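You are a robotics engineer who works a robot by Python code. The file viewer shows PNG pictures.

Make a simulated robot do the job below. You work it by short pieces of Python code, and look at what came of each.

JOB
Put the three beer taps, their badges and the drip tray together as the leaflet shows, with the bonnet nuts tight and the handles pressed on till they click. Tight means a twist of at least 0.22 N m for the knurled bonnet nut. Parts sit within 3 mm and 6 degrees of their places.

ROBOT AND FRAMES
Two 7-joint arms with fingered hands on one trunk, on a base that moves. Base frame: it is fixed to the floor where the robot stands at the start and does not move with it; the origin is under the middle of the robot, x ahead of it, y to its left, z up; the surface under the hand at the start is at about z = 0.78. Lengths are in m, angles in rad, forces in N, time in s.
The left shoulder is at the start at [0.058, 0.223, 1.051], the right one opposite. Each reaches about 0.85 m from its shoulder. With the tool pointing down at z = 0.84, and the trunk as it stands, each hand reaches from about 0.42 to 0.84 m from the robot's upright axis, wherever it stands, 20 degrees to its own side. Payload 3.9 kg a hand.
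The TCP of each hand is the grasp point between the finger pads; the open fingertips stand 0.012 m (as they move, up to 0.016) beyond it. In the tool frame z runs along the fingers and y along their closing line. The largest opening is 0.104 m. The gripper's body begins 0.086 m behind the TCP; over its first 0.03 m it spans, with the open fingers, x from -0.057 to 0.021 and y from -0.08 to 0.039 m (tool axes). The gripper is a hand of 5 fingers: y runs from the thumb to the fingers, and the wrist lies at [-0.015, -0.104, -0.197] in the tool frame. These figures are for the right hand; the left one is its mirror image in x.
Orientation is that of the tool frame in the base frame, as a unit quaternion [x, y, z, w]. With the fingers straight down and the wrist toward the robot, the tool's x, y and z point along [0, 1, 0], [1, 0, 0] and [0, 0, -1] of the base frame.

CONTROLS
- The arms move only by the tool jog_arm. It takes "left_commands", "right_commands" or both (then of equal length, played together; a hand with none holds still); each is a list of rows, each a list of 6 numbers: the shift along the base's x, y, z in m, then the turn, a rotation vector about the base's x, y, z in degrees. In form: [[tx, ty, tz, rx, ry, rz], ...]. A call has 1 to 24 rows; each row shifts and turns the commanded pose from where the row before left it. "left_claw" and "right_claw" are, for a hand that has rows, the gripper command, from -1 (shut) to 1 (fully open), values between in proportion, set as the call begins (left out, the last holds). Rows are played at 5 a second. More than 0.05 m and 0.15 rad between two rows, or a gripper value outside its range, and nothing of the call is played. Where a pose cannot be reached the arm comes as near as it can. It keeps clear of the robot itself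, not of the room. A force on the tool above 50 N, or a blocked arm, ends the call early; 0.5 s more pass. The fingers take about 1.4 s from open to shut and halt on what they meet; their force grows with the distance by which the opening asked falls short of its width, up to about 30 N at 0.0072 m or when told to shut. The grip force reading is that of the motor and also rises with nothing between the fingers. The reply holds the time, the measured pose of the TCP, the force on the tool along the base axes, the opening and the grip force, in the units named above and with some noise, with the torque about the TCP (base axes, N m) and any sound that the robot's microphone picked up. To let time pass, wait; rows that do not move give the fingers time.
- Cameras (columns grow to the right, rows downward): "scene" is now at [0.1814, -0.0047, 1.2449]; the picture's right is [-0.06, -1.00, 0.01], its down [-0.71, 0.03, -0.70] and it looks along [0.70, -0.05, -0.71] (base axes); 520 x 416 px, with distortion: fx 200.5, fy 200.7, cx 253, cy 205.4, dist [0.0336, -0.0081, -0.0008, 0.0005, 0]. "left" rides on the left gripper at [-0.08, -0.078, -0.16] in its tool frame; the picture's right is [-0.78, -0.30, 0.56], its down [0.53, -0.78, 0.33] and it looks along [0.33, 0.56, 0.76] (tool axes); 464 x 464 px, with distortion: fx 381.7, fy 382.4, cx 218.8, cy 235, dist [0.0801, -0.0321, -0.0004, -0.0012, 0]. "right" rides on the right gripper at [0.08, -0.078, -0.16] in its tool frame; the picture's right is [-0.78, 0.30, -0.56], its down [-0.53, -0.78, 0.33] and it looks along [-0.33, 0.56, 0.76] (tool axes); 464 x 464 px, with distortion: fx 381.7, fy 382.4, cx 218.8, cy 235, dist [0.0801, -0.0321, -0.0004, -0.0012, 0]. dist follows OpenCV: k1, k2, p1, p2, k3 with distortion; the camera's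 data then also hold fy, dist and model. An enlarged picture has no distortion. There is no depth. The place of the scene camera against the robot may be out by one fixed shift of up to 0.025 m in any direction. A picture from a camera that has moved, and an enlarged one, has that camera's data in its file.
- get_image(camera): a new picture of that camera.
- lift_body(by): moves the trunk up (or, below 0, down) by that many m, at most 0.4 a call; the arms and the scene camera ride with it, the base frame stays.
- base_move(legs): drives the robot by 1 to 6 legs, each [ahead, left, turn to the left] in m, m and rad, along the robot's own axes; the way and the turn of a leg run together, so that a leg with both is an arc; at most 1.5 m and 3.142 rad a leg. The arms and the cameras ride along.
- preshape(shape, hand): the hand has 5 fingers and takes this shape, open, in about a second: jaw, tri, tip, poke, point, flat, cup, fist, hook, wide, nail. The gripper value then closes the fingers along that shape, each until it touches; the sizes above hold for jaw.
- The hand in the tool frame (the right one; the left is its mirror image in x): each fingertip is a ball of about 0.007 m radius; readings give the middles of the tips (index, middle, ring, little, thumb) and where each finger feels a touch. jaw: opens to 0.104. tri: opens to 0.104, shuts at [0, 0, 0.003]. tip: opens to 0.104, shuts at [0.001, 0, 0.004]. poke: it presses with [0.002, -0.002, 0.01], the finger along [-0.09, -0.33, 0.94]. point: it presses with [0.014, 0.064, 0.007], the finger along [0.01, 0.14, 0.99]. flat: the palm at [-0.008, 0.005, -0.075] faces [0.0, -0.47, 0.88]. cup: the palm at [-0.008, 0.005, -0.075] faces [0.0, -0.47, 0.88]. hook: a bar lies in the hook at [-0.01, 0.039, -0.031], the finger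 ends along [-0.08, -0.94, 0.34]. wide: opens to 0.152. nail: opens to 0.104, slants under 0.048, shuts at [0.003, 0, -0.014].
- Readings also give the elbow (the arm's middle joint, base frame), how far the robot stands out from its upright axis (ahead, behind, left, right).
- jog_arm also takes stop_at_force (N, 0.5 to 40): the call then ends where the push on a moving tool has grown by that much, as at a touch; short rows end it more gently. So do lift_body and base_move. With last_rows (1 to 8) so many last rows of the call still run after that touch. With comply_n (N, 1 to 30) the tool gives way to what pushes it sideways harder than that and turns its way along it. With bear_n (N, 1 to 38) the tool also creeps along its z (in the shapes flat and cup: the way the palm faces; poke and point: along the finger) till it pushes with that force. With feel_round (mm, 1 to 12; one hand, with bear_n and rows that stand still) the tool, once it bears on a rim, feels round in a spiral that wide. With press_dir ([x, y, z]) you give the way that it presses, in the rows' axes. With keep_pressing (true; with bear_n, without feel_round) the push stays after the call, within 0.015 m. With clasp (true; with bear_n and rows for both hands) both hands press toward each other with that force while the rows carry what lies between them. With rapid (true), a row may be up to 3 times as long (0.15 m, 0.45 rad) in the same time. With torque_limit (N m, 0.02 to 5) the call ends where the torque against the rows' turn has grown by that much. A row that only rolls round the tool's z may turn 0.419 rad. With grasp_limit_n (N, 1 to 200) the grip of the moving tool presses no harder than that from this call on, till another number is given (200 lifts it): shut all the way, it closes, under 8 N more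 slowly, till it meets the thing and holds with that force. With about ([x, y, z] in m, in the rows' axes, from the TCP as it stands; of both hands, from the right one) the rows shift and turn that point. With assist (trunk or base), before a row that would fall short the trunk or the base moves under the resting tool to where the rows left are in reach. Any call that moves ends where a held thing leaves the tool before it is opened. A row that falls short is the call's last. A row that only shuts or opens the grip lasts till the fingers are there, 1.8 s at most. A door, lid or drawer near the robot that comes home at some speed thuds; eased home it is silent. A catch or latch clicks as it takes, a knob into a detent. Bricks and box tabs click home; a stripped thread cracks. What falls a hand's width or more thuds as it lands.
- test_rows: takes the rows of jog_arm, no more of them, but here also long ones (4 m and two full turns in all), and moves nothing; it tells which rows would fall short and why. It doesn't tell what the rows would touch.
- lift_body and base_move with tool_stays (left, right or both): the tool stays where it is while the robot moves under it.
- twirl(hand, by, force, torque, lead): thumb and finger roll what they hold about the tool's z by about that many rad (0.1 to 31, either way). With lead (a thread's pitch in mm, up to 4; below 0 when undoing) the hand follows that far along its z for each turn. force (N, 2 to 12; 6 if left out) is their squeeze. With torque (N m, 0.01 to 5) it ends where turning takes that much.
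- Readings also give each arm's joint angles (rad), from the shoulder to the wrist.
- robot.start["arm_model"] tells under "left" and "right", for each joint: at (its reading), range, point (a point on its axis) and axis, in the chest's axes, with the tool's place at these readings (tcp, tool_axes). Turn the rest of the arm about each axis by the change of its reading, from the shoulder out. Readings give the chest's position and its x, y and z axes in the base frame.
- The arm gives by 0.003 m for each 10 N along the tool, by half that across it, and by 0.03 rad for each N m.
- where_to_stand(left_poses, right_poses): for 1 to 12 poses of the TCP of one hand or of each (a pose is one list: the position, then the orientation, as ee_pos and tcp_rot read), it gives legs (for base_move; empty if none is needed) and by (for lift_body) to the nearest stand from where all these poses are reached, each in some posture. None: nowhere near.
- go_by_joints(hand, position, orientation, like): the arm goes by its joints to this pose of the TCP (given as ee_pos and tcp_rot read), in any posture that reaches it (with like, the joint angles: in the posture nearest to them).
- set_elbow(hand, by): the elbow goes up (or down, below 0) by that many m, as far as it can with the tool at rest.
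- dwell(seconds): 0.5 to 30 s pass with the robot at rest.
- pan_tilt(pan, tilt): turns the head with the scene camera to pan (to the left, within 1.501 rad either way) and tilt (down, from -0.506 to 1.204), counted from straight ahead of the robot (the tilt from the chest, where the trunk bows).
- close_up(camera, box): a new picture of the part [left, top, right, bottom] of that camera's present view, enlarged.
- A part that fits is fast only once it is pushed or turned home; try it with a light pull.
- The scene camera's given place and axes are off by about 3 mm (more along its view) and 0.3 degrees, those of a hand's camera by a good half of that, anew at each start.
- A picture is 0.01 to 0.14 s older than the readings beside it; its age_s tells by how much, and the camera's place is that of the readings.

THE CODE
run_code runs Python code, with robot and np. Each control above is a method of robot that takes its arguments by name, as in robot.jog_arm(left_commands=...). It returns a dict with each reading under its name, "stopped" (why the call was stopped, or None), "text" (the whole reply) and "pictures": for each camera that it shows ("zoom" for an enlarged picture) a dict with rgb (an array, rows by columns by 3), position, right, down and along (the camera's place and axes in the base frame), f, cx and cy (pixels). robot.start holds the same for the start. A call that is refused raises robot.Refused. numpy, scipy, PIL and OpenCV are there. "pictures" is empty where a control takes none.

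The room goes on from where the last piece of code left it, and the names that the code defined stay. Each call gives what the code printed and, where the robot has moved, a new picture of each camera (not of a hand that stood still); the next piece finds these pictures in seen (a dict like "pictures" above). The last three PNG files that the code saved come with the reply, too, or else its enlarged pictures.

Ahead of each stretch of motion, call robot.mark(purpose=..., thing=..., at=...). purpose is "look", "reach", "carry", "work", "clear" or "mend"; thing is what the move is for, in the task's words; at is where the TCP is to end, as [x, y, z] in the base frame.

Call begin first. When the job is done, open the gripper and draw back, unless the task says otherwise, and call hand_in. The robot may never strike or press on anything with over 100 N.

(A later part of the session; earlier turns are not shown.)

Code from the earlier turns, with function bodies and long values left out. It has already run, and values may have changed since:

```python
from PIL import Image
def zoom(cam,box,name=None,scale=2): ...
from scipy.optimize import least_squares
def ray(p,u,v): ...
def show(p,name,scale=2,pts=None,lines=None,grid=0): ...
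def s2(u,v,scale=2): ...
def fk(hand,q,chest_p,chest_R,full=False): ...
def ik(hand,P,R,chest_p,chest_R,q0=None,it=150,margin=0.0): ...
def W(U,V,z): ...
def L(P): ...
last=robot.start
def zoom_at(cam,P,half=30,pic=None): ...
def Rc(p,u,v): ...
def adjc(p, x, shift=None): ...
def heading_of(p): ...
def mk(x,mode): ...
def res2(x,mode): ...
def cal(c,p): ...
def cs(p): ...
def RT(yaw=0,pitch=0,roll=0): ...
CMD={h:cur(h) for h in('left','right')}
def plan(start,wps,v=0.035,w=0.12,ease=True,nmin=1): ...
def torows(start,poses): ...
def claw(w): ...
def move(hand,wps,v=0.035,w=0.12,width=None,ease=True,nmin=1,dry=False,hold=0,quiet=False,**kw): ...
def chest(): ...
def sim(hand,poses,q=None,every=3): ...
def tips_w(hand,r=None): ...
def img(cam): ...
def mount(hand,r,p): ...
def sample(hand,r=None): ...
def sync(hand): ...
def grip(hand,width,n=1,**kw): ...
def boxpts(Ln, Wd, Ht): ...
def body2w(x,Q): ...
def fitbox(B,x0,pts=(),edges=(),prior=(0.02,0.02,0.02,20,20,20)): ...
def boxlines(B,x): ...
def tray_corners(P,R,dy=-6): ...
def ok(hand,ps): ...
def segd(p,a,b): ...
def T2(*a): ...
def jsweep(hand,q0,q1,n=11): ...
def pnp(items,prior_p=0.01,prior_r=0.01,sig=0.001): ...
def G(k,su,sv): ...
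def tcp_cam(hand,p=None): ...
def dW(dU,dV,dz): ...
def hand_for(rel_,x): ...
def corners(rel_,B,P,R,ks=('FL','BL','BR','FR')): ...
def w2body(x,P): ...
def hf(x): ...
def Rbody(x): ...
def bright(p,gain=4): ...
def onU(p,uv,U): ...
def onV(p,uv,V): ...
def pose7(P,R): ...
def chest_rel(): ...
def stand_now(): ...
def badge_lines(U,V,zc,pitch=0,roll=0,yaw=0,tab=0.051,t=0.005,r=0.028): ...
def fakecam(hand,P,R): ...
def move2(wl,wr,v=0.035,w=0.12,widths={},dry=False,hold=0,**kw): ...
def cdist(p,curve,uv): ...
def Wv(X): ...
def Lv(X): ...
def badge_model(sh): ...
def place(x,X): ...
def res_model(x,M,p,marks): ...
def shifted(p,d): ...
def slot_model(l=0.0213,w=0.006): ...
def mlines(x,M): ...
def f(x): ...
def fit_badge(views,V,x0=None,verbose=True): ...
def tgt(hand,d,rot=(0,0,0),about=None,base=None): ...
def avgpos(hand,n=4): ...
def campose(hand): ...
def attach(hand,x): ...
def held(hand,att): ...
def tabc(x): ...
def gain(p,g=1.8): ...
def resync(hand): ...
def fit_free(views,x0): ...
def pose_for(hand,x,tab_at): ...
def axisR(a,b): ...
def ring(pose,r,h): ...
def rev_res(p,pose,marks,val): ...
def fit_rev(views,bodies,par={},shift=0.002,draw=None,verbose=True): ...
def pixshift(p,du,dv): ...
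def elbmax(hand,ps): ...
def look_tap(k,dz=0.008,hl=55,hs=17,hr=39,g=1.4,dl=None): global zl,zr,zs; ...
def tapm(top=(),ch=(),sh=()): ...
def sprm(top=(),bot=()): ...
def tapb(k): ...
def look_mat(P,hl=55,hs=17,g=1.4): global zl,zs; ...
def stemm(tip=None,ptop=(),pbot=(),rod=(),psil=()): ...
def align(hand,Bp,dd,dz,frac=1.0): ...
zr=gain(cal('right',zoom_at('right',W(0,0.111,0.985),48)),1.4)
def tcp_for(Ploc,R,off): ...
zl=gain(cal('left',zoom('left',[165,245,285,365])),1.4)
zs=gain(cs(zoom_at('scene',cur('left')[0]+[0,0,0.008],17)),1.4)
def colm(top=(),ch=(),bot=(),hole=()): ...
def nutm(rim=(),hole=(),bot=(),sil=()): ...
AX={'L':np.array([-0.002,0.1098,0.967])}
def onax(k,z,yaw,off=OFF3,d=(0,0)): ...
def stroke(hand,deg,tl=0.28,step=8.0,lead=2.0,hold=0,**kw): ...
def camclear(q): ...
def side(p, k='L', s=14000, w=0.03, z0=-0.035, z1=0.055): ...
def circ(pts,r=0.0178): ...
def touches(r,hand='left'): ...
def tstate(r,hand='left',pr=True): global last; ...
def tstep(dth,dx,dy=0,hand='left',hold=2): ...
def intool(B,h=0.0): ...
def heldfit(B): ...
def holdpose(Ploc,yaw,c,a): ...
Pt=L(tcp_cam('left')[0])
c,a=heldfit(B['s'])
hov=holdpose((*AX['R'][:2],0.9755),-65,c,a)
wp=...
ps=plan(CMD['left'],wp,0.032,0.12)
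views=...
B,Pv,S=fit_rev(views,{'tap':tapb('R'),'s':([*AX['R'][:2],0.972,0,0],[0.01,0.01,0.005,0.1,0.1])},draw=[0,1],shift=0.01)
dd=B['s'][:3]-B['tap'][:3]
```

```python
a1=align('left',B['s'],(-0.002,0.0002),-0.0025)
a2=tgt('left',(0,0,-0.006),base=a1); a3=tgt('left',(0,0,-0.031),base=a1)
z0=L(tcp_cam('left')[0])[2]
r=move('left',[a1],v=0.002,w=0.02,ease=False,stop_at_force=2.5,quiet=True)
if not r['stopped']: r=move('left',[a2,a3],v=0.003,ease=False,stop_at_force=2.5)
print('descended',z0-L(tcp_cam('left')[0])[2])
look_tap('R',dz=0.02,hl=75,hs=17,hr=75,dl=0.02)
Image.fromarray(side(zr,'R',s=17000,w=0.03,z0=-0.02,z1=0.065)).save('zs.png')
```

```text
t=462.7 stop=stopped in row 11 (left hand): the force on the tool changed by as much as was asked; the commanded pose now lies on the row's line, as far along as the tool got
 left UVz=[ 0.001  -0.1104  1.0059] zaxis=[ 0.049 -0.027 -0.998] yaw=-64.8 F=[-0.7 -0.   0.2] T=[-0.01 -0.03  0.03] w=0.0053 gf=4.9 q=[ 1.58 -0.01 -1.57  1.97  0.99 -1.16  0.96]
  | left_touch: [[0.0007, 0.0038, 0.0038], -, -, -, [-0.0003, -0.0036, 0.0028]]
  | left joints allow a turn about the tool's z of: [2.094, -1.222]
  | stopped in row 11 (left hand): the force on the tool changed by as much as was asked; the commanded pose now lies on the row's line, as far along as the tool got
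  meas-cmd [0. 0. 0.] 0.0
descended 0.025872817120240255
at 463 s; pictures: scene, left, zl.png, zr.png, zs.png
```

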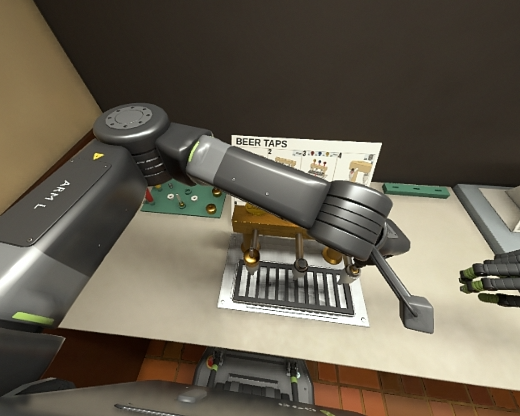

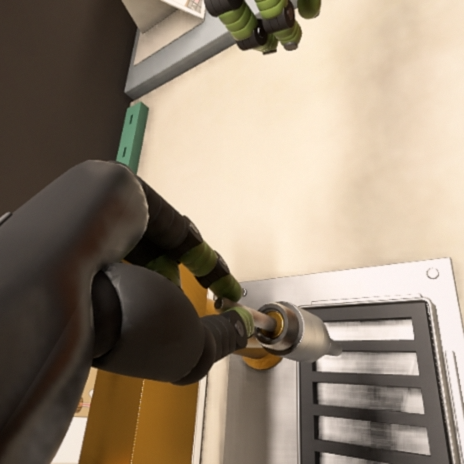

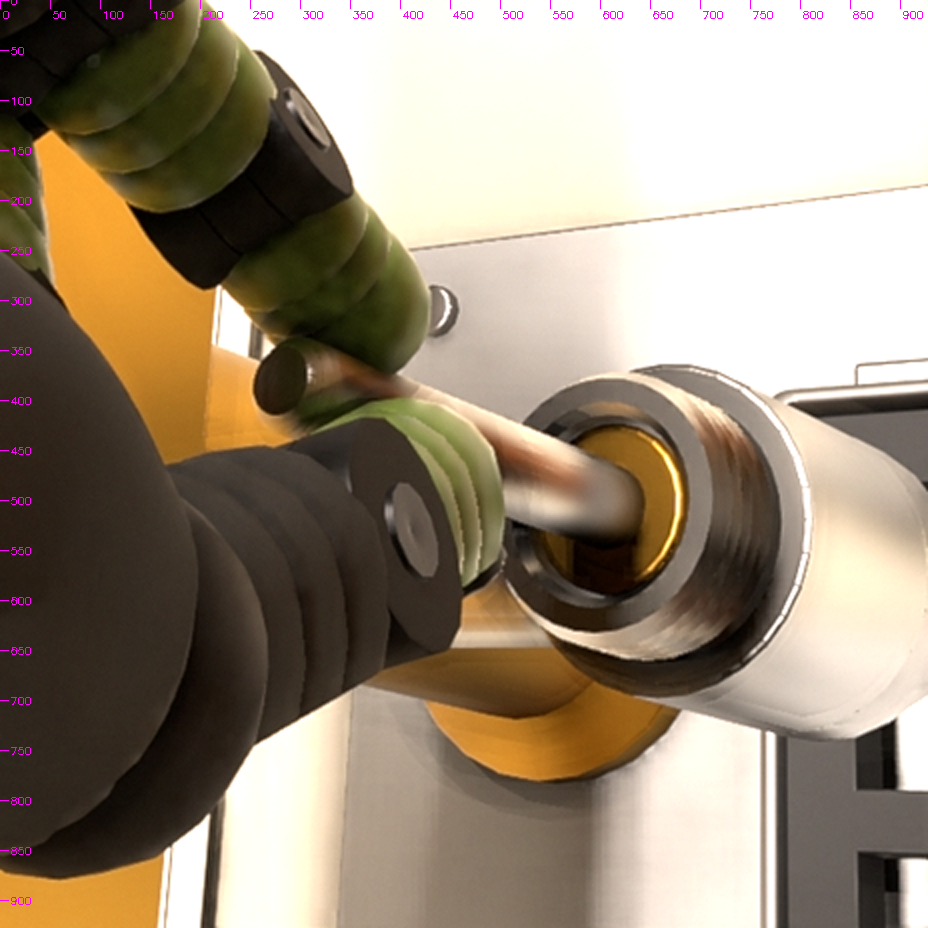

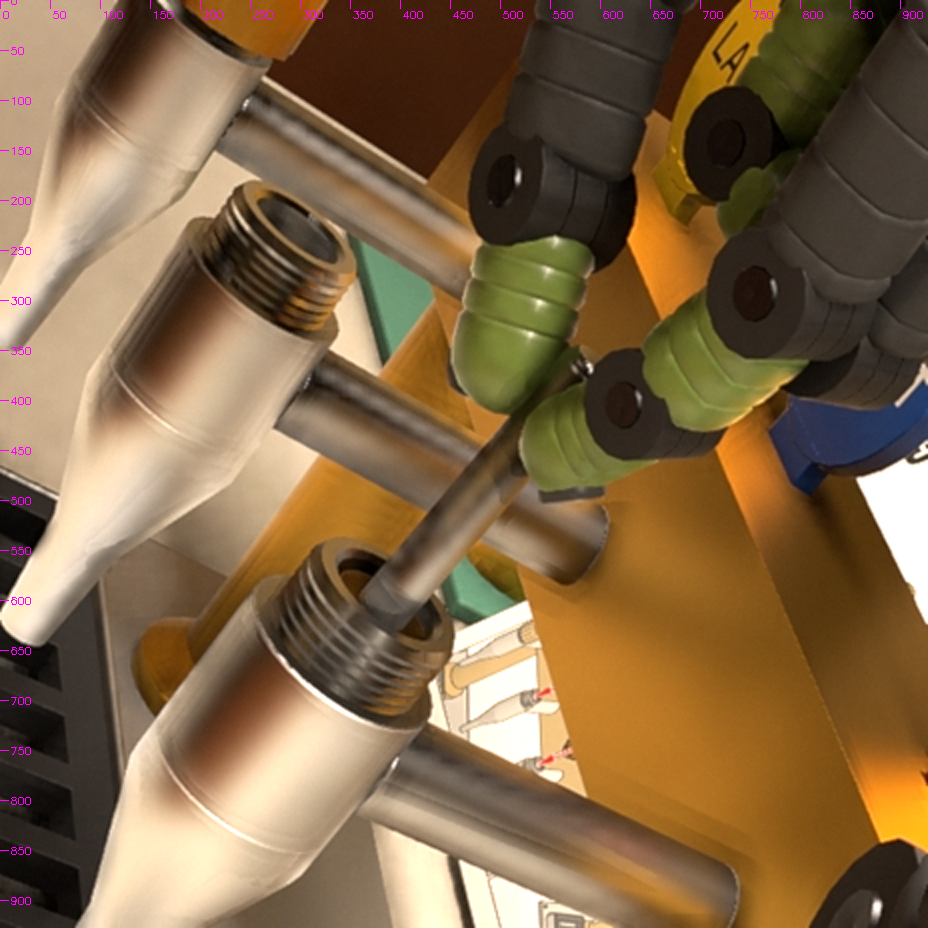

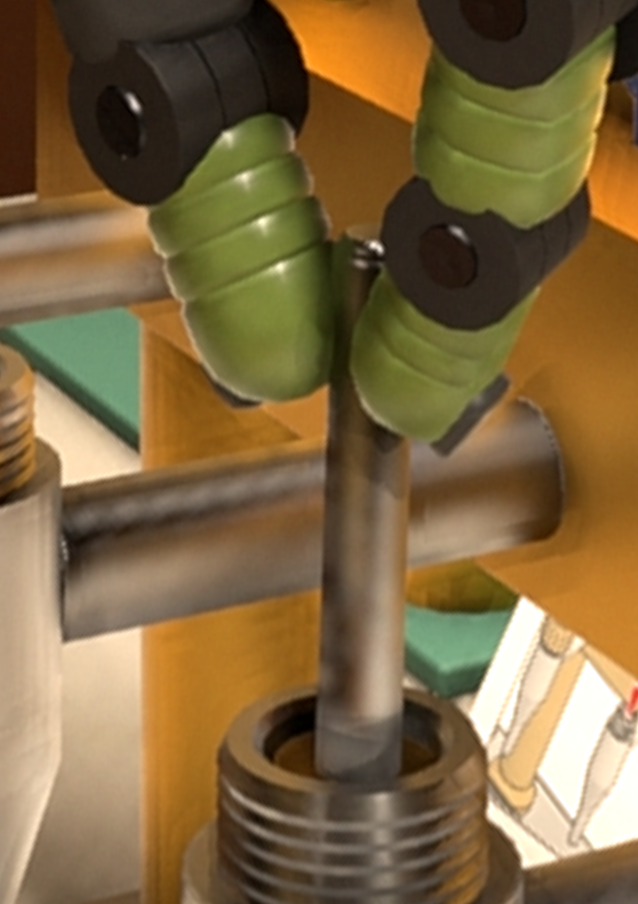

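```python
def handpts(w=0.028,shape='tip'):
    h=w/2+0.007
    ch=[([(0,h,0.004),(0,h+0.009,-0.015),(-0.002,0.029+w/4,-0.038),(-0.005,0.025,-0.08)],[.008,.009,.009,.011]),
        ([(0.011,0.025,-0.08),(0.010,0.033,-0.04),(0.009,0.012,-0.034),(0.009,-0.003,-0.048)],[.011,.009,.009,.008]),
        ([(0.03,0.025,-0.085),(0.028,0.032,-0.046),(0.026,0.010,-0.041),(0.025,-0.007,-0.055)],[.011,.009,.009,.008]),
        ([(0.048,0.02,-0.09),(0.045,0.028,-0.055),(0.04,0.008,-0.05),(0.037,-0.008,-0.062)],[.011,.01,.009,.008]),
        ([(0,-h,0.003),(0,-h-0.015,-0.012),(0,-0.045-w/4,-0.04),(-0.002,-0.052,-0.09)],[.009,.011,.014,.022])]
    if shape=='tri':
        ch[0]=([(-0.009,h,0.004),(-0.009,h+0.009,-0.015),(-0.008,0.029+w/4,-0.038),(-0.007,0.025,-0.08)],[.008,.009,.009,.011])
        ch[1]=([(0.009,h,0.004),(0.009,h+0.009,-0.015),(0.01,0.029+w/4,-0.038),(0.011,0.025,-0.08)],[.008,.009,.009,.011])
    P=[];Rr=[];nm=[]
    for n_,(pts,rs) in zip(['index','middle','ring','little','thumb'],ch):
        for i in range(3):
            for t in np.linspace(0,1,6): P.append(np.array(pts[i])*(1-t)+np.array(pts[i+1])*t); Rr.append(rs[i]*(1-t)+rs[i+1]*t); nm.append(n_)
    for x in np.linspace(-0.011,0.047,5):
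        for y in np.linspace(-0.07,0.029,8):
            for z in (-0.096,-0.11,-0.125): P.append((x,y,z)); Rr.append(0.01); nm.append('body')
    for t in np.linspace(0,1,5): P.append(np.array([0.015,-0.05,-0.13])*(1-t)+np.array([0.015,-0.104,-0.197])*t); Rr.append(0.045); nm.append('wrist')
    P.append((-0.085,-0.088,-0.173)); Rr.append(0.035); nm.append('cam')
    return np.array(P),np.array(Rr),nm
OBS={'blue':(0.385,0.518,0.789,0.889,0.010,0.016),'yellow':(0.315,0.518,0.789,0.889,0.010,0.016),'red':(0.246,0.518,0.789,0.889,0.010,0.016),
     'S3':(0.245,0.4036,0.789,0.8605,0.008,0.004),'rodL':(-0.001,0.11,0.96,1.015,0.004,0.004),'rodR':(-0.001,-0.11,0.96,1.015,0.004,0.004),
     'bY':(0.1086,0.11,0.98,1.042,0.03,0.03),'bB':(0.1086,0.0,0.98,1.042,0.03,0.03),'bR':(0.1086,-0.11,0.98,1.042,0.03,0.03)}
def clear(ps,w=0.028,shape='tip',skip=(),lim=0.04):
    H,Hr,nm=handpts(w,shape); out={}
    for i,(P,R) in enumerate(ps):
        X=Lv(H@R.T+P)
        for k,(u,v,z0,z1,r0,r1) in OBS.items():
            if k in skip: continue
            zc=np.clip(X[:,2],z0,z1); rr=r0+(r1-r0)*(zc-z0)/(z1-z0)
            dh=np.maximum(np.hypot(X[:,0]-u,X[:,1]-v)-rr,0); d=np.hypot(dh,X[:,2]-zc)-Hr; j=d.argmin()
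            if k not in out or d[j]<out[k][0]: out[k]=(round(float(d[j]),3),nm[j],i)
    return {k:v for k,v in out.items() if v[0]<lim}
SPC=(0.335,0.478)
q0=np.array([1.24,0.86,-1.36,1.14,1.74,-0.84,-0.58])
for yaw in (10,0,-10,-20):
    for roll in (20,25,30,35):
        R=RT(yaw,0,roll); P=tcp_for((*SPC,0.8015),R,(0,-0.0015,0.0035))
        q,e=ik('left',P,R,*chest(),q0,80,0.0)
        print(yaw,roll,clear([(P+[0,0,dz],R) for dz in (0,0.02,0.04,0.07)]),np.round(q,2),round(e,4),np.round(Lv(fk('left',q,*chest(),True)[2])[3],3))
```

```text
10 20 {'blue': (0.002, 'little', 1), 'yellow': (0.006, 'little', 1), 'red': (0.028, 'body', 0), 'S3': (0.034, 'body', 0)} [ 1.22  0.7  -1.61  1.09  0.67 -0.93  0.87] 0.0001 [-0.022  0.501  1.109]
10 25 {'blue': (0.005, 'little', 0), 'yellow': (0.011, 'little', 1), 'red': (0.036, 'body', 0), 'S3': (0.03, 'body', 0)} [ 1.22  0.67 -1.62  1.07  0.6  -0.99  0.88] 0.0001 [-0.015  0.491  1.106]
10 30 {'blue': (0.009, 'little', 1), 'yellow': (0.017, 'little', 1), 'S3': (0.026, 'body', 0)} [ 1.22  0.63 -1.63  1.05  0.55 -1.05  0.88] 0.0002 [-0.009  0.48   1.102]
10 35 {'blue': (0.013, 'little', 0), 'yellow': (0.02, 'thumb', 3), 'S3': (0.024, 'body', 0)} [ 1.21  0.58 -1.65  1.02  0.49 -1.11  0.87] 0.0 [-0.003  0.468  1.097]
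0 20 {'blue': (0.001, 'little', 1), 'yellow': (0.008, 'little', 1), 'red': (0.02, 'body', 0), 'S3': (0.035, 'body', 0)} [ 1.21  0.76 -1.6   1.13  0.7  -0.8   0.71] 0.0001 [-0.033  0.515  1.11 ]
0 25 {'blue': (0.006, 'little', 0), 'yellow': (0.013, 'little', 1), 'red': (0.026, 'body', 0), 'S3': (0.028, 'body', 0)} [ 1.2   0.73 -1.61  1.14  0.6  -0.87  0.75] 0.0 [-0.028  0.508  1.107]
0 30 {'blue': (0.011, 'little', 0), 'yellow': (0.016, 'thumb', 3), 'red': (0.033, 'body', 0), 'S3': (0.021, 'body', 0)} [ 1.2   0.7  -1.62  1.14  0.52 -0.94  0.77] 0.0 [-0.024  0.501  1.103]
0 35 {'blue': (0.017, 'little', 1), 'yellow': (0.016, 'thumb', 3), 'S3': (0.015, 'body', 0)} [ 1.19  0.67 -1.62  1.13  0.44 -1.    0.78] 0.0001 [-0.019  0.492  1.098]
-10 20 {'blue': (0.003, 'little', 1), 'yellow': (0.008, 'little', 0), 'red': (0.016, 'body', 0)} [ 1.2   0.8  -1.59  1.15  0.78 -0.68  0.5 ] 0.0001 [-0.043  0.526  1.112]
-10 25 {'blue': (0.009, 'little', 0), 'yellow': (0.013, 'thumb', 3), 'red': (0.02, 'body', 0), 'S3': (0.033, 'body', 0)} [ 1.19  0.79 -1.59  1.18  0.64 -0.74  0.58] 0.0 [-0.041  0.522  1.108]
-10 30 {'blue': (0.015, 'little', 0), 'yellow': (0.013, 'thumb', 3), 'red': (0.024, 'body', 0), 'S3': (0.024, 'body', 0)} [ 1.17  0.77 -1.59  1.2   0.52 -0.81  0.63] 0.0 [-0.038  0.517  1.103]
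-10 35 {'blue': (0.021, 'little', 0), 'yellow': (0.013, 'thumb', 3), 'red': (0.03, 'body', 0), 'S3': (0.016, 'body', 0)} [ 1.16  0.74 -1.59  1.21  0.41 -0.87  0.66] 0.0 [-0.036  0.512  1.097]
-20 20 {'blue': (0.007, 'little', 1), 'yellow': (0.009, 'thumb', 3), 'red': (0.013, 'body', 0)} [ 1.19  0.83 -1.58  1.14  0.94 -0.56  0.21] 0.0001 [-0.05   0.534  1.112]
-20 25 {'blue': (0.013, 'little', 1), 'yellow': (0.009, 'thumb', 3), 'red': (0.015, 'body', 0), 'S3': (0.039, 'thumb', 0)} [ 1.17  0.83 -1.57  1.19  0.74 -0.61  0.34] 0.0 [-0.051  0.533  1.108]
-20 30 {'blue': (0.02, 'little', 1), 'yellow': (0.009, 'thumb', 3), 'red': (0.018, 'body', 0), 'S3': (0.031, 'thumb', 0)} [ 1.14  0.82 -1.55  1.22  0.57 -0.66  0.44] 0.0002 [-0.052  0.531  1.102]
-20 35 {'blue': (0.026, 'little', 0), 'yellow': (0.01, 'thumb', 3), 'red': (0.021, 'body', 0), 'S3': (0.023, 'wrist', 0)} [ 1.12  0.81 -1.54  1.25  0.42 -0.73  0.5 ] 0.0 [-0.052  0.528  1.095]
at 463 s; pictures: none, as the robot has not moved
```

```python
AX['M']=np.array([-0.0013,0.0,0.967])
q0=np.array([1.7,0.35,-1.7,2.2,1.2,-0.9,0.8])
for yaw in (0,-20,-40,-60,-80,-100,-120,-140):
    R=RT(yaw,0,32); P=tcp_for((*AX['M'][:2],0.976),R,(0,-0.0015,0.0035))
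    q,e=ik('left',P,R,*chest(),q0,150,0.03)
    t=robot.test_rows(left_commands=torows(CMD['left'],[(P+[0,0,0.08],R),(P,R)]))['text'].split('\n')[0]
    print(yaw,clear([(P,R)]),np.round(q,2),round(e,4),'cam',np.round(L(P+R@np.array([-0.08,-0.078,-0.16])),3),t[:150])
```

```text
0 {'bB': (0.037, 'index', 0)} [ 1.78 -0.37 -1.81  1.78  1.35 -1.98  1.9 ] 0.0047 cam [-0.078 -0.154  1.072] every row is in reach
-20 {} [ 1.8  -0.33 -1.82  1.96  1.17 -1.89  1.72] 0.0 cam [-0.126 -0.119  1.072] every row is in reach
-40 {} [ 1.81 -0.23 -1.84  2.14  0.97 -1.75  1.52] 0.0 cam [-0.159 -0.069  1.072] every row is in reach
-60 {} [ 1.81 -0.1  -1.87  2.29  0.77 -1.56  1.28] 0.0001 cam [-0.173 -0.011  1.072] every row is in reach
-80 {} [ 1.77  0.09 -1.89  2.38  0.61 -1.29  0.97] 0.0 cam [-0.167  0.049  1.072] every row is in reach
-100 {'rodL': (0.039, 'thumb', 0)} [ 1.72  0.29 -1.88  2.38  0.62 -0.94  0.55] 0.0 cam [-0.14   0.102  1.072] every row is in reach
-120 {'rodL': (0.03, 'thumb', 0)} [ 1.76  0.4  -1.92  2.3   0.91 -0.55 -0.  ] 0.0001 cam [-0.097  0.143  1.072] every row is in reach
-140 {'rodL': (0.03, 'thumb', 0)} [ 1.81  0.42 -1.97  2.16  1.82 -0.39 -1.12] 0.0001 cam [-0.042  0.168  1.072] every row is in reach
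at 463 s; pictures: scene
```

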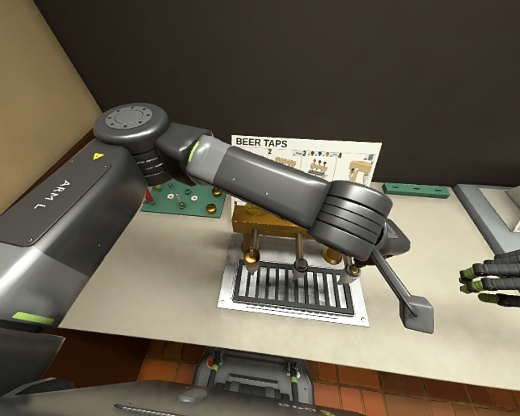

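```python
resync('left'); Pc=L(CMD['left'][0])
RC=RT(-5,0,32); PIN=np.array([-0.0003,-0.0015,0.0035])
g=tcp_for((*SPC,0.8015),RC,PIN); gl=L(g)
wp=[(W(Pc[0],Pc[1],1.028),CMD['left'][1]),(W(0.015,-0.05,1.048),RT(-65)),(W(0.035,0.08,1.055),RT(-62)),(W(0.075,0.19,1.05),RT(-52,0,4)),(W(0.18,0.30,1.01),RT(-32,0,14)),(W(0.29,0.41,0.935),RT(-12,0,27)),(W(gl[0]-0.006,gl[1]-0.016,0.868),RC),(g+[0,0,0.024],RC)]
ps=plan(CMD['left'],wp,0.033,0.12); print(len(ps),clear(ps,skip=('rodR',)))
if ok('left',ps) and elbmax('left',ps)<0.605:
    robot.mark(purpose='clear',thing='stem',at=list(map(float,wp[0][0])))
    r=grip('left',0.028,n=1,grasp_limit_n=2.5)
    robot.mark(purpose='reach',thing='spring',at=list(map(float,g)))
    r=move('left',wp,v=0.033)
    look_mat((*SPC,0.80),hl=60,hs=17)
    print(np.round(last['left_fingertips'],4))
```

```text
26 {'blue': (0.016, 'little', 25), 'yellow': (0.017, 'thumb', 25), 'S3': (0.037, 'thumb', 25), 'rodL': (0.037, 'thumb', 7), 'bY': (0.012, 'index', 8), 'bB': (0.035, 'index', 5), 'bR': (0.038, 'little', 0)}
elbow V max 0.582 (worst posture 0.582)
t=464.3 stop=None
 left UVz=[ 0.0011 -0.1103  1.0059] zaxis=[ 0.049 -0.027 -0.998] yaw=-64.8 F=[ 0.5  0.1 -0.1] T=[0.01 0.02 0.  ] w=0.0300 gf=0.1 q=[ 1.58 -0.01 -1.57  1.97  0.99 -1.16  0.96]
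  | left_mean force: [-0.27, 0.04, 0.3]
  | right_mean force: [0.0, 0.05, -0.01]
  | left joints allow a turn about the tool's z of: [2.094, -1.222]
t=470.4 stop=None
 left UVz=[0.336  0.4763 0.8292] zaxis=[ 0.049  0.528 -0.848] yaw=-5.2 F=[ 0.4  0.  -0.3] T=[-0.01 -0.03 -0.01] w=0.0300 gf=0.1 q=[ 1.25  0.77 -1.65  1.26  0.52 -0.95  0.71]
  | left joints allow a turn about the tool's z of: [1.222, -1.571]
  meas-cmd [-0.0004  0.0001  0.0006] 0.22
[[ 0.      0.0209  0.0039]
 [ 0.0072 -0.0046 -0.0466]
 [ 0.0252 -0.0072 -0.0554]
 [ 0.0362 -0.008  -0.0618]
 [ 0.0002 -0.0223  0.0026]]
at 470 s; pictures: scene, left, zl.png, zs.png
```

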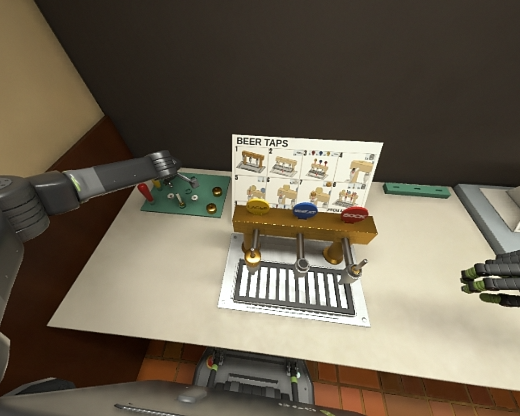

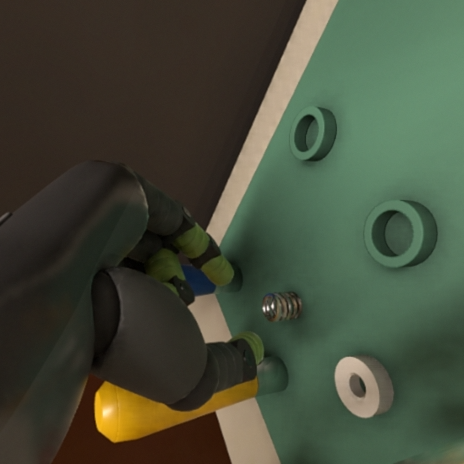

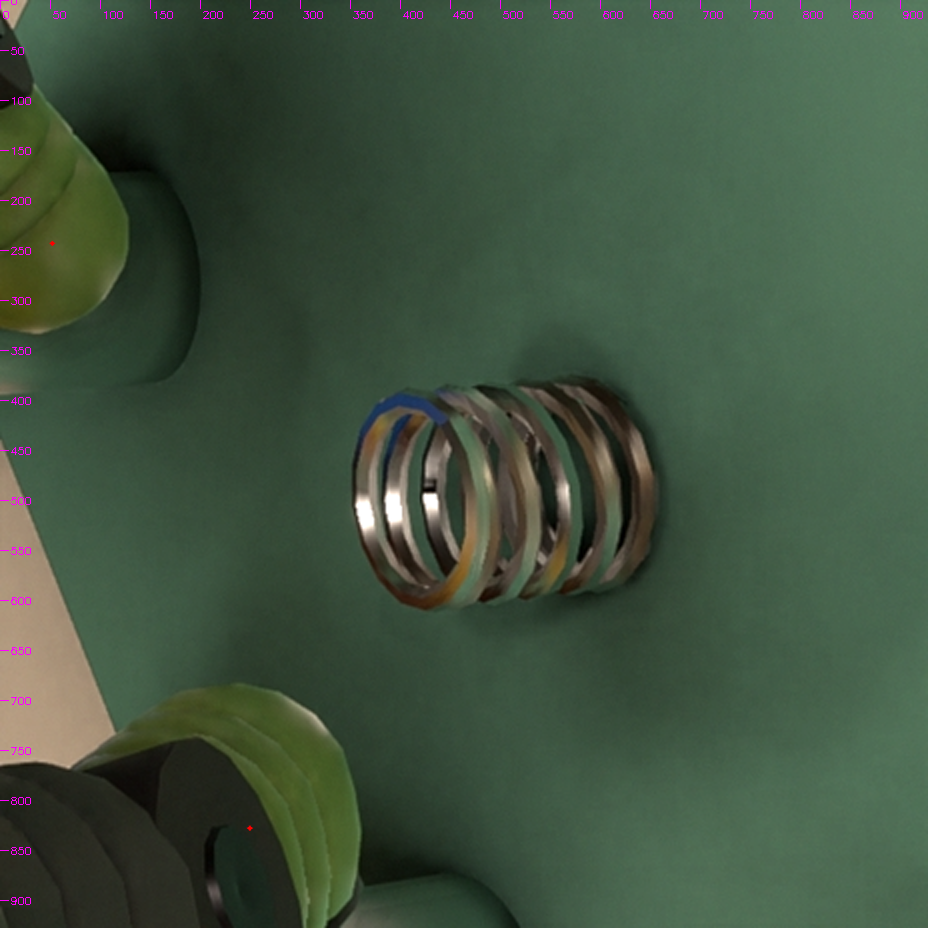

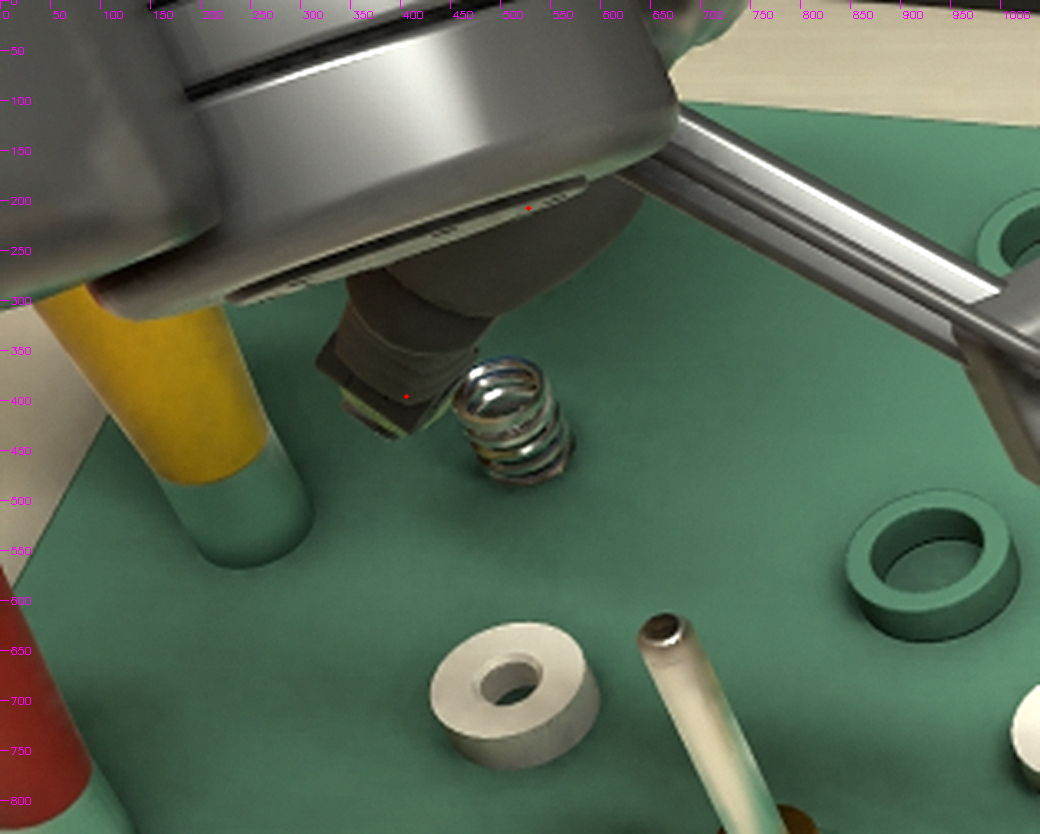

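```python
zl_s,zs_s=zl,zs
za=gain(cal('left',zoom('left',[270,95,450,275])),1.6); show(za,'a.png',2,grid=50)
zb=gain(cal('left',zoom('left',[240,270,410,440])),1.6); show(zb,'b.png',2,grid=50)
zc=gain(cs(zoom_at('scene',W(0.325,0.435,0.795),17)),1.6); show(zc,'c.png',2,grid=50)
```

```text
at 470 s; pictures: a.png, b.png, c.png
```

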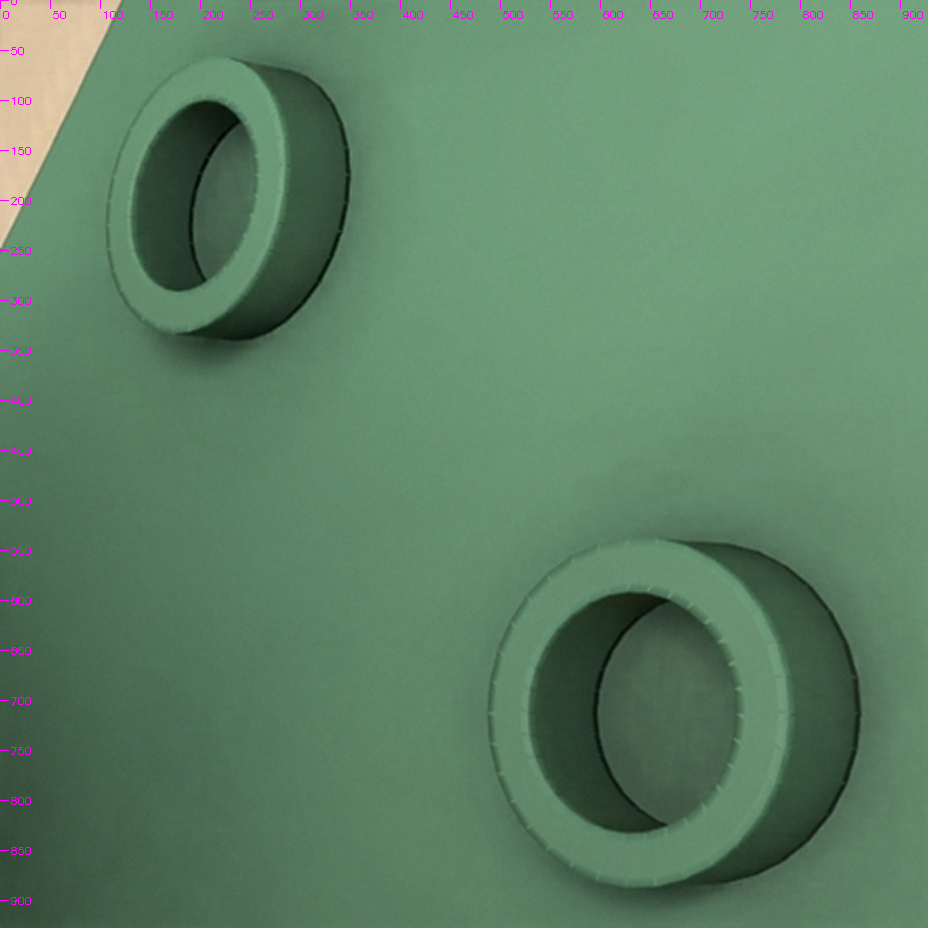

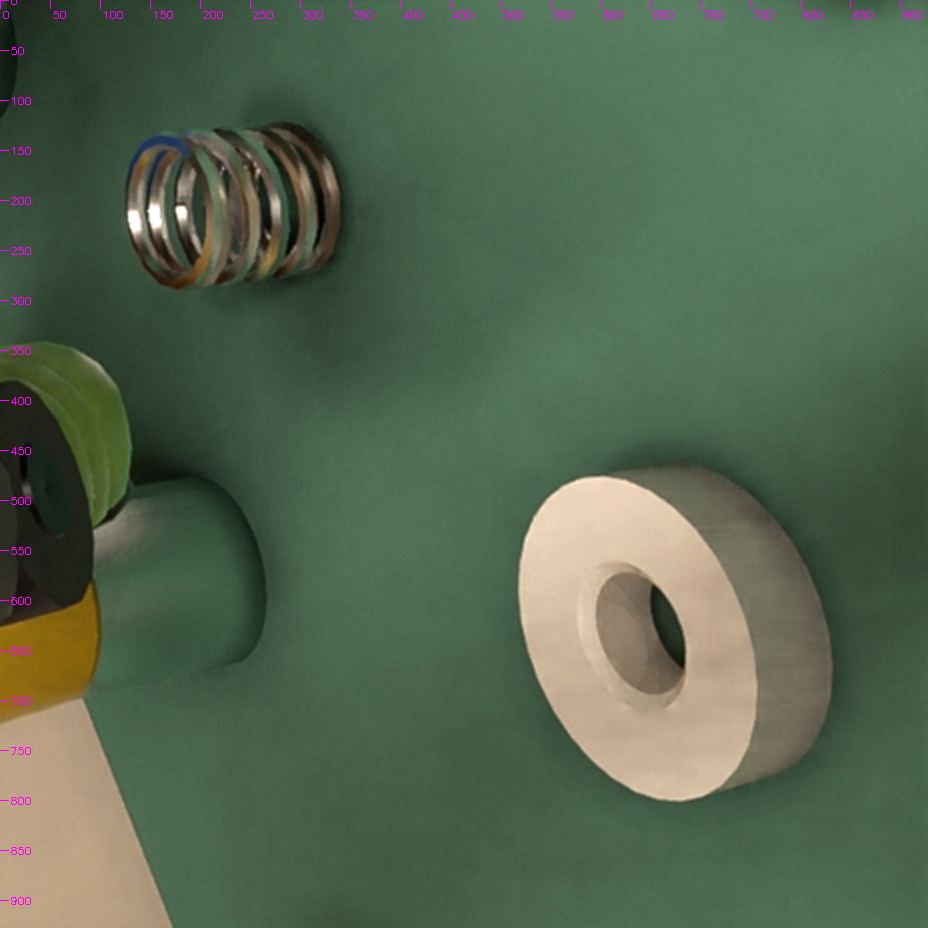

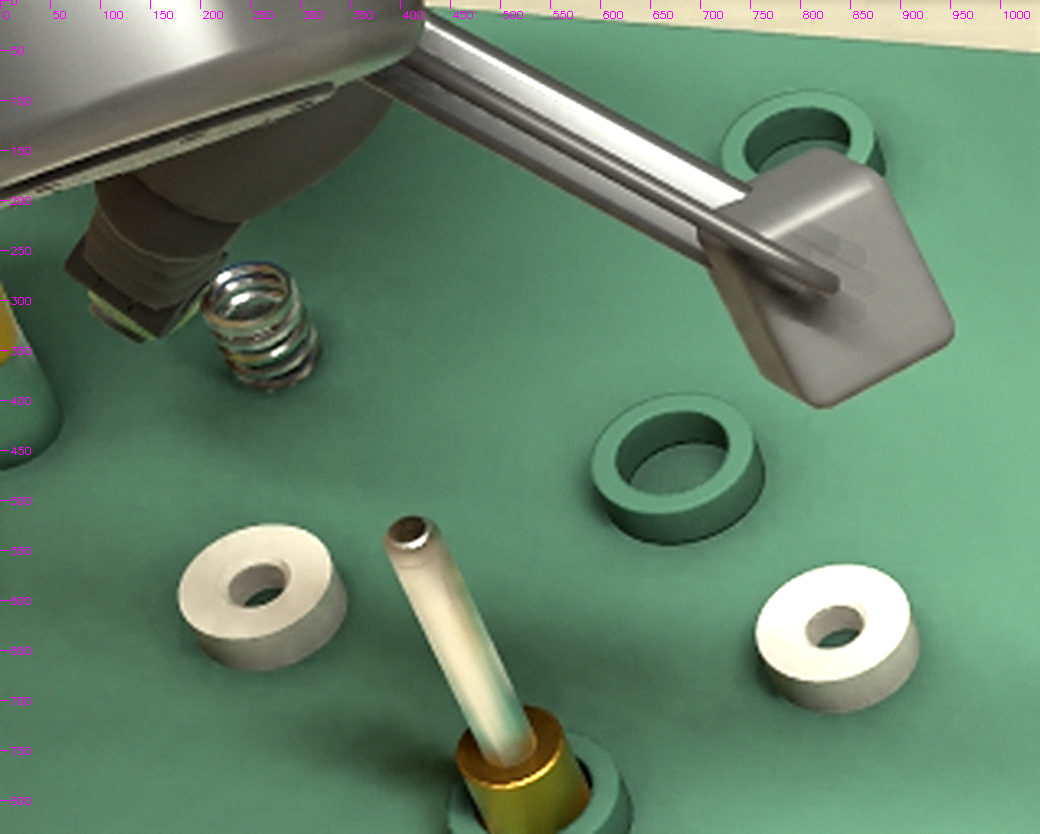

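```python
def ringm(inn=(),out=(),bot=()):
    m=[]
    if inn: m.append(('c','ri','hr',list(inn)))
    if out: m.append(('c','ro','hr',list(out)))
    if bot: m.append(('c','ro',0,list(bot)))
    return m
def fit_mat(views,grp,bodies,par,z0=0.7895):
    bn=list(bodies); pn=list(par); ng=max(grp)
    x0=np.r_[np.concatenate([bodies[b] for b in bn]),z0,[par[k][0] for k in pn],np.zeros(3*ng)]
    sg=np.r_[np.full(2*len(bn),0.01),0.005,[par[k][1] for k in pn],np.full(3*ng,0.003)]
    def unp(x):
        n=2*len(bn); return {b:np.r_[x[2*i:2*i+2],x[n],0,0] for i,b in enumerate(bn)},dict(zip(pn,x[n+1:])),np.r_[0,0,0,x[n+1+len(pn):]].reshape(-1,3)
    def f(x):
        B,Pv,S=unp(x); val=lambda a:(Pv[a] if isinstance(a,str) else a); r=[]
        for (p,ms_),g_ in zip(views,grp):
            p=shifted(p,S[g_])
            for b,mk_ in ms_.items(): r+=rev_res(p,B[b],mk_,val)
        return np.r_[r,(x-x0)/sg]
    s=least_squares(f,x0,x_scale=sg,loss='soft_l1',f_scale=2); B,Pv,S=unp(s.x)
    for b in bn: print(b,np.round(B[b][:3],4))
    print({k:round(float(v),4) for k,v in Pv.items()},np.round(S[1:],4),'rms',np.sqrt(np.mean(s.fun[:-len(x0)]**2)).round(2)); return B
V_=[(za,{'r1':ringm(inn=[(207,100),(160,135),(132,215),(145,270),(178,291),(225,260),(258,180),(245,125)],bot=[(349,175),(335,105),(330,260),(280,325)]),
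         'r2':ringm(inn=[(637,591),(560,625),(529,712),(560,802),(635,833),(712,797),(741,712),(712,622)],out=[(489,712),(535,592),(535,837),(640,887)],bot=[(860,712),(828,612),(828,812)])}),
    (zb,{'c3':colm(top=[(600,476),(540,505),(519,590),(550,705),(620,783),(678,800),(735,775),(756,690),(725,575),(660,497)],bot=[(832,665),(812,575),(760,500),(815,742)])}),
    (zl_s,{'s':sprm(top=[(405,389),(365,420),(352,495),(372,570),(425,610)],bot=[(657,490),(640,425),(600,381),(648,555)])}),
    (zc,{'r1':ringm(inn=[(744,147),(770,117),(810,107),(850,130)],out=[(722,152),(810,90),(873,130)]),
         'r2':ringm(inn=[(616,463),(645,424),(685,412),(727,440),(700,482),(655,495)],out=[(592,468),(685,393),(751,440)],bot=[(765,478),(670,544),(725,528),(620,530)]),
         'c3':colm(top=[(178,595),(215,541),(272,524),(333,567),(295,622),(235,640)],bot=[(347,600),(262,670),(320,650),(210,657)]),
         's':sprm(top=[(203,302),(250,261),(292,285),(220,273)],bot=[(321,345),(270,389),(305,376),(235,378)])})]
B=fit_mat(V_,[0,0,0,1],{'r1':(0.386,0.404),'r2':(0.315,0.402),'c3':(0.282,0.4606),'s':SPC},{'ri':(0.009,0.001),'ro':(0.013,0.001),'hr':(0.008,0.001)})
P,R=tcp_cam('left'); pin=L(P+R@PIN); print('pinch',pin,'spring-pinch',np.round(B['s'][:3]-pin,4),'cmd pinch',L(CMD['left'][0]+CMD['left'][1]@PIN))
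```

```text
r1 [0.3855 0.4033 0.7896]
r2 [0.3157 0.403  0.7896]
c3 [0.282  0.4602 0.7896]
s [0.3349 0.4787 0.7896]
{'ri': 0.009, 'ro': 0.0129, 'hr': 0.0076} [[-0.0021 -0.0028  0.0014]] rms 1.93
pinch [0.3344 0.479  0.8281] spring-pinch [ 0.0005 -0.0003 -0.0385] cmd pinch [0.335  0.478  0.8255]
at 470 s; pictures: none, as the robot has not moved
```

```python
Bmat=B
r=move('left',[tgt('left',(0,0.0005,-0.012)),tgt('left',(0,0.0005,-0.027))],v=0.008,stop_at_force=3,width=0.024)
look_mat((*SPC,0.798),hl=60,hs=17)
zb=gain(cal('left',zoom('left',[200,130,440,370])),1.6); show(zb,'b.png',2,grid=50)
print(np.round(last['left_fingertips'],4))
```

```text
t=472.0 stop=None
 left UVz=[0.3364 0.4779 0.8006] zaxis=[ 0.049  0.528 -0.848] yaw=-5.2 F=[ 0.1  0.2 -0.6] T=[ 0.02 -0.   -0.03] w=0.0251 gf=0.0 q=[ 1.22  0.73 -1.68  1.19  0.48 -0.89  0.76]
  | left joints allow a turn about the tool's z of: [1.222, -1.396]
  meas-cmd [ 0.      0.0011 -0.001 ] 0.22
[[-0.0006  0.0195  0.0035]
 [ 0.0085 -0.0041 -0.0473]
 [ 0.0252 -0.0072 -0.0554]
 [ 0.0357 -0.0077 -0.061 ]
 [-0.0006 -0.0199  0.0034]]
at 472 s; pictures: scene, left, zl.png, zs.png, b.png
```

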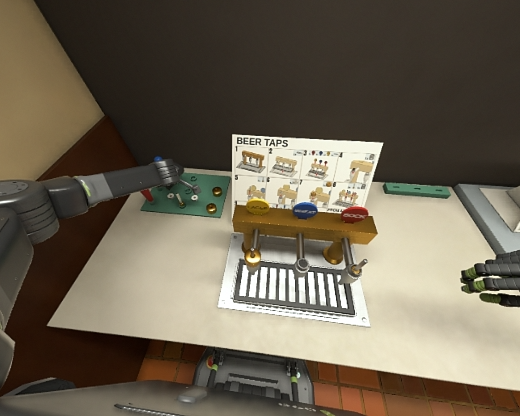

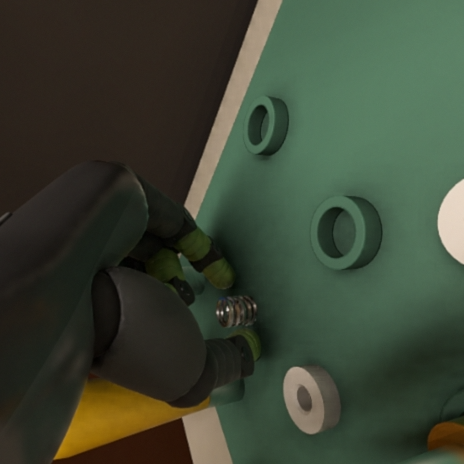

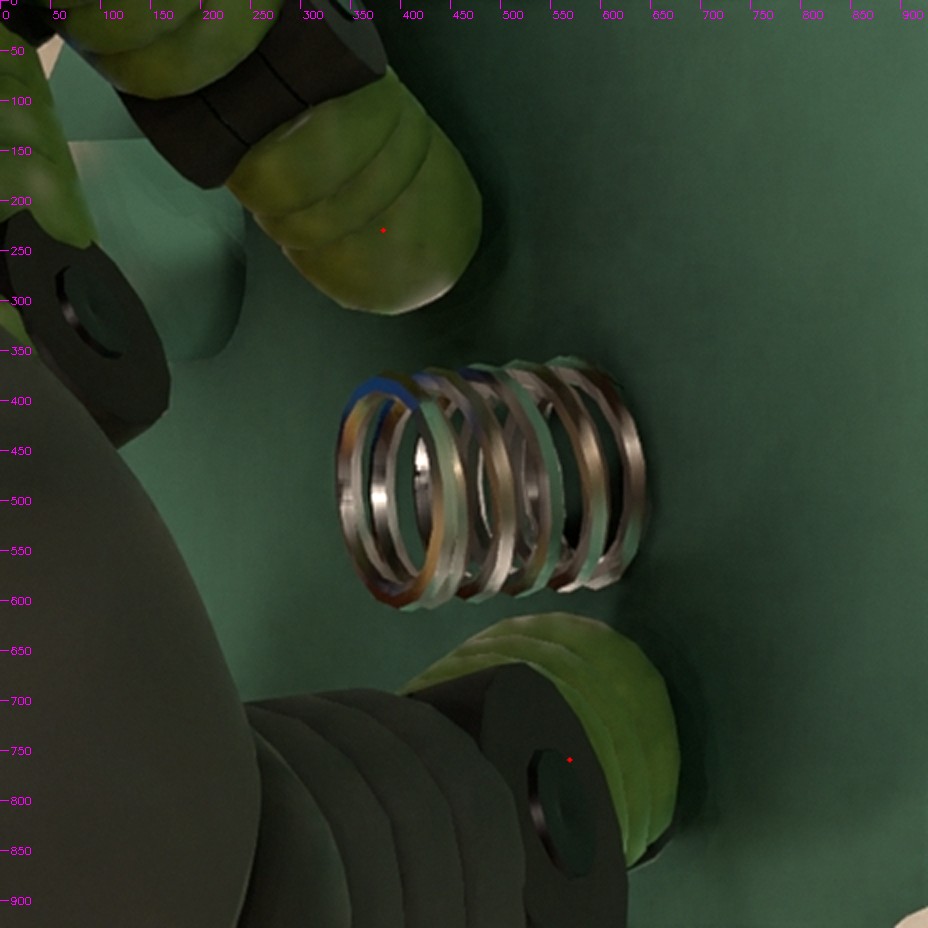

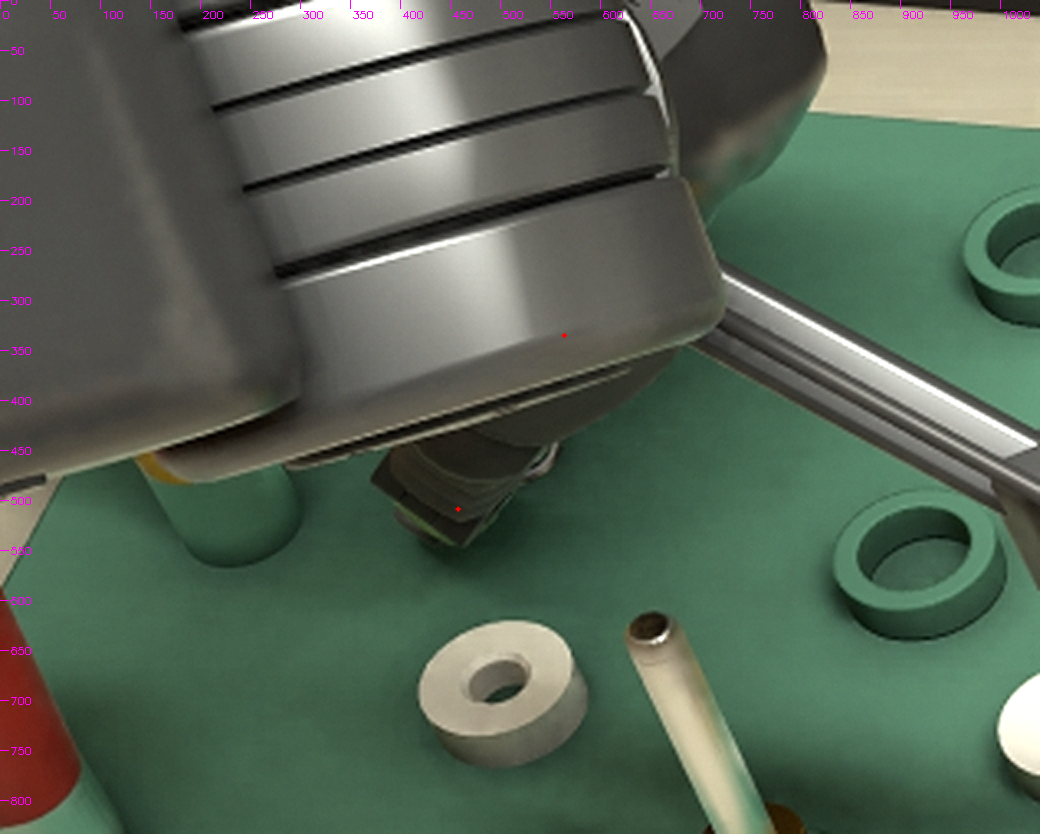

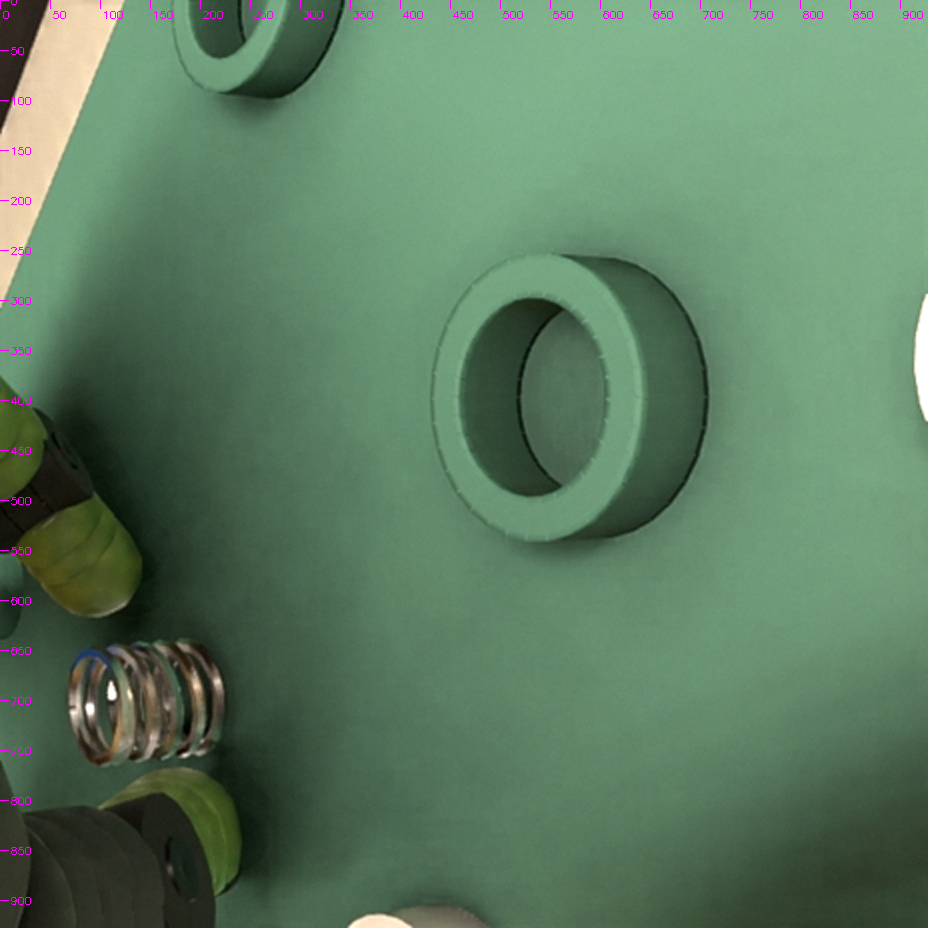

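```python
V2_=V_+[(zb,{'r2':ringm(inn=[(533,298),(482,325),(460,397),(482,470),(533,497),(585,470),(608,397),(585,325)],out=[(432,397),(465,292),(465,503),(537,541)],bot=[(708,397),(685,310),(685,484)]),
             'r1':ringm(inn=[(222,58),(197,40),(188,5),(255,43),(280,8)],bot=[(343,5),(320,62),(280,96)])}),
        (zl,{'s':sprm(top=[(383,371),(348,400),(335,470),(352,555),(400,610)],bot=[(650,480),(635,410),(600,362),(640,550)])})]
B=fit_mat(V2_,[0,0,0,1,2,2],{'r1':(0.386,0.404),'r2':(0.315,0.402),'c3':(0.282,0.4606),'s':SPC},{'ri':(0.009,0.001),'ro':(0.013,0.001),'hr':(0.008,0.001)})
P,R=tcp_cam('left'); PINC=np.array([-0.0012,-0.0008,0.0035]); print('pinch (unshifted)',L(P+R@PINC))
# ball centres in the camera frame, at the depth given by the readings
for uv,tp in (((385,220),last['left_fingertips'][0]),((555,735),last['left_fingertips'][4])):
    o,dv=ray(zl,*s2(*uv)); X=P+R@np.array(tp); t=(X-o)@dv/(dv@dv); print(np.round(R.T@(o+dv*t-P),4))
```

```text
r1 [0.3843 0.4026 0.7908]
r2 [0.3151 0.4024 0.7908]
c3 [0.2817 0.4591 0.7908]
s [0.334  0.4773 0.7908]
{'ri': 0.009, 'ro': 0.0128, 'hr': 0.0075} [[ 0.0013 -0.0009 -0.0023]
 [-0.0001  0.0014  0.0007]] rms 2.3
pinch (unshifted) [0.3355 0.4775 0.7983]
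[-0.0013  0.0194  0.0039]
[-0.0008 -0.0188  0.0031]
at 472 s; pictures: none, as the robot has not moved
```

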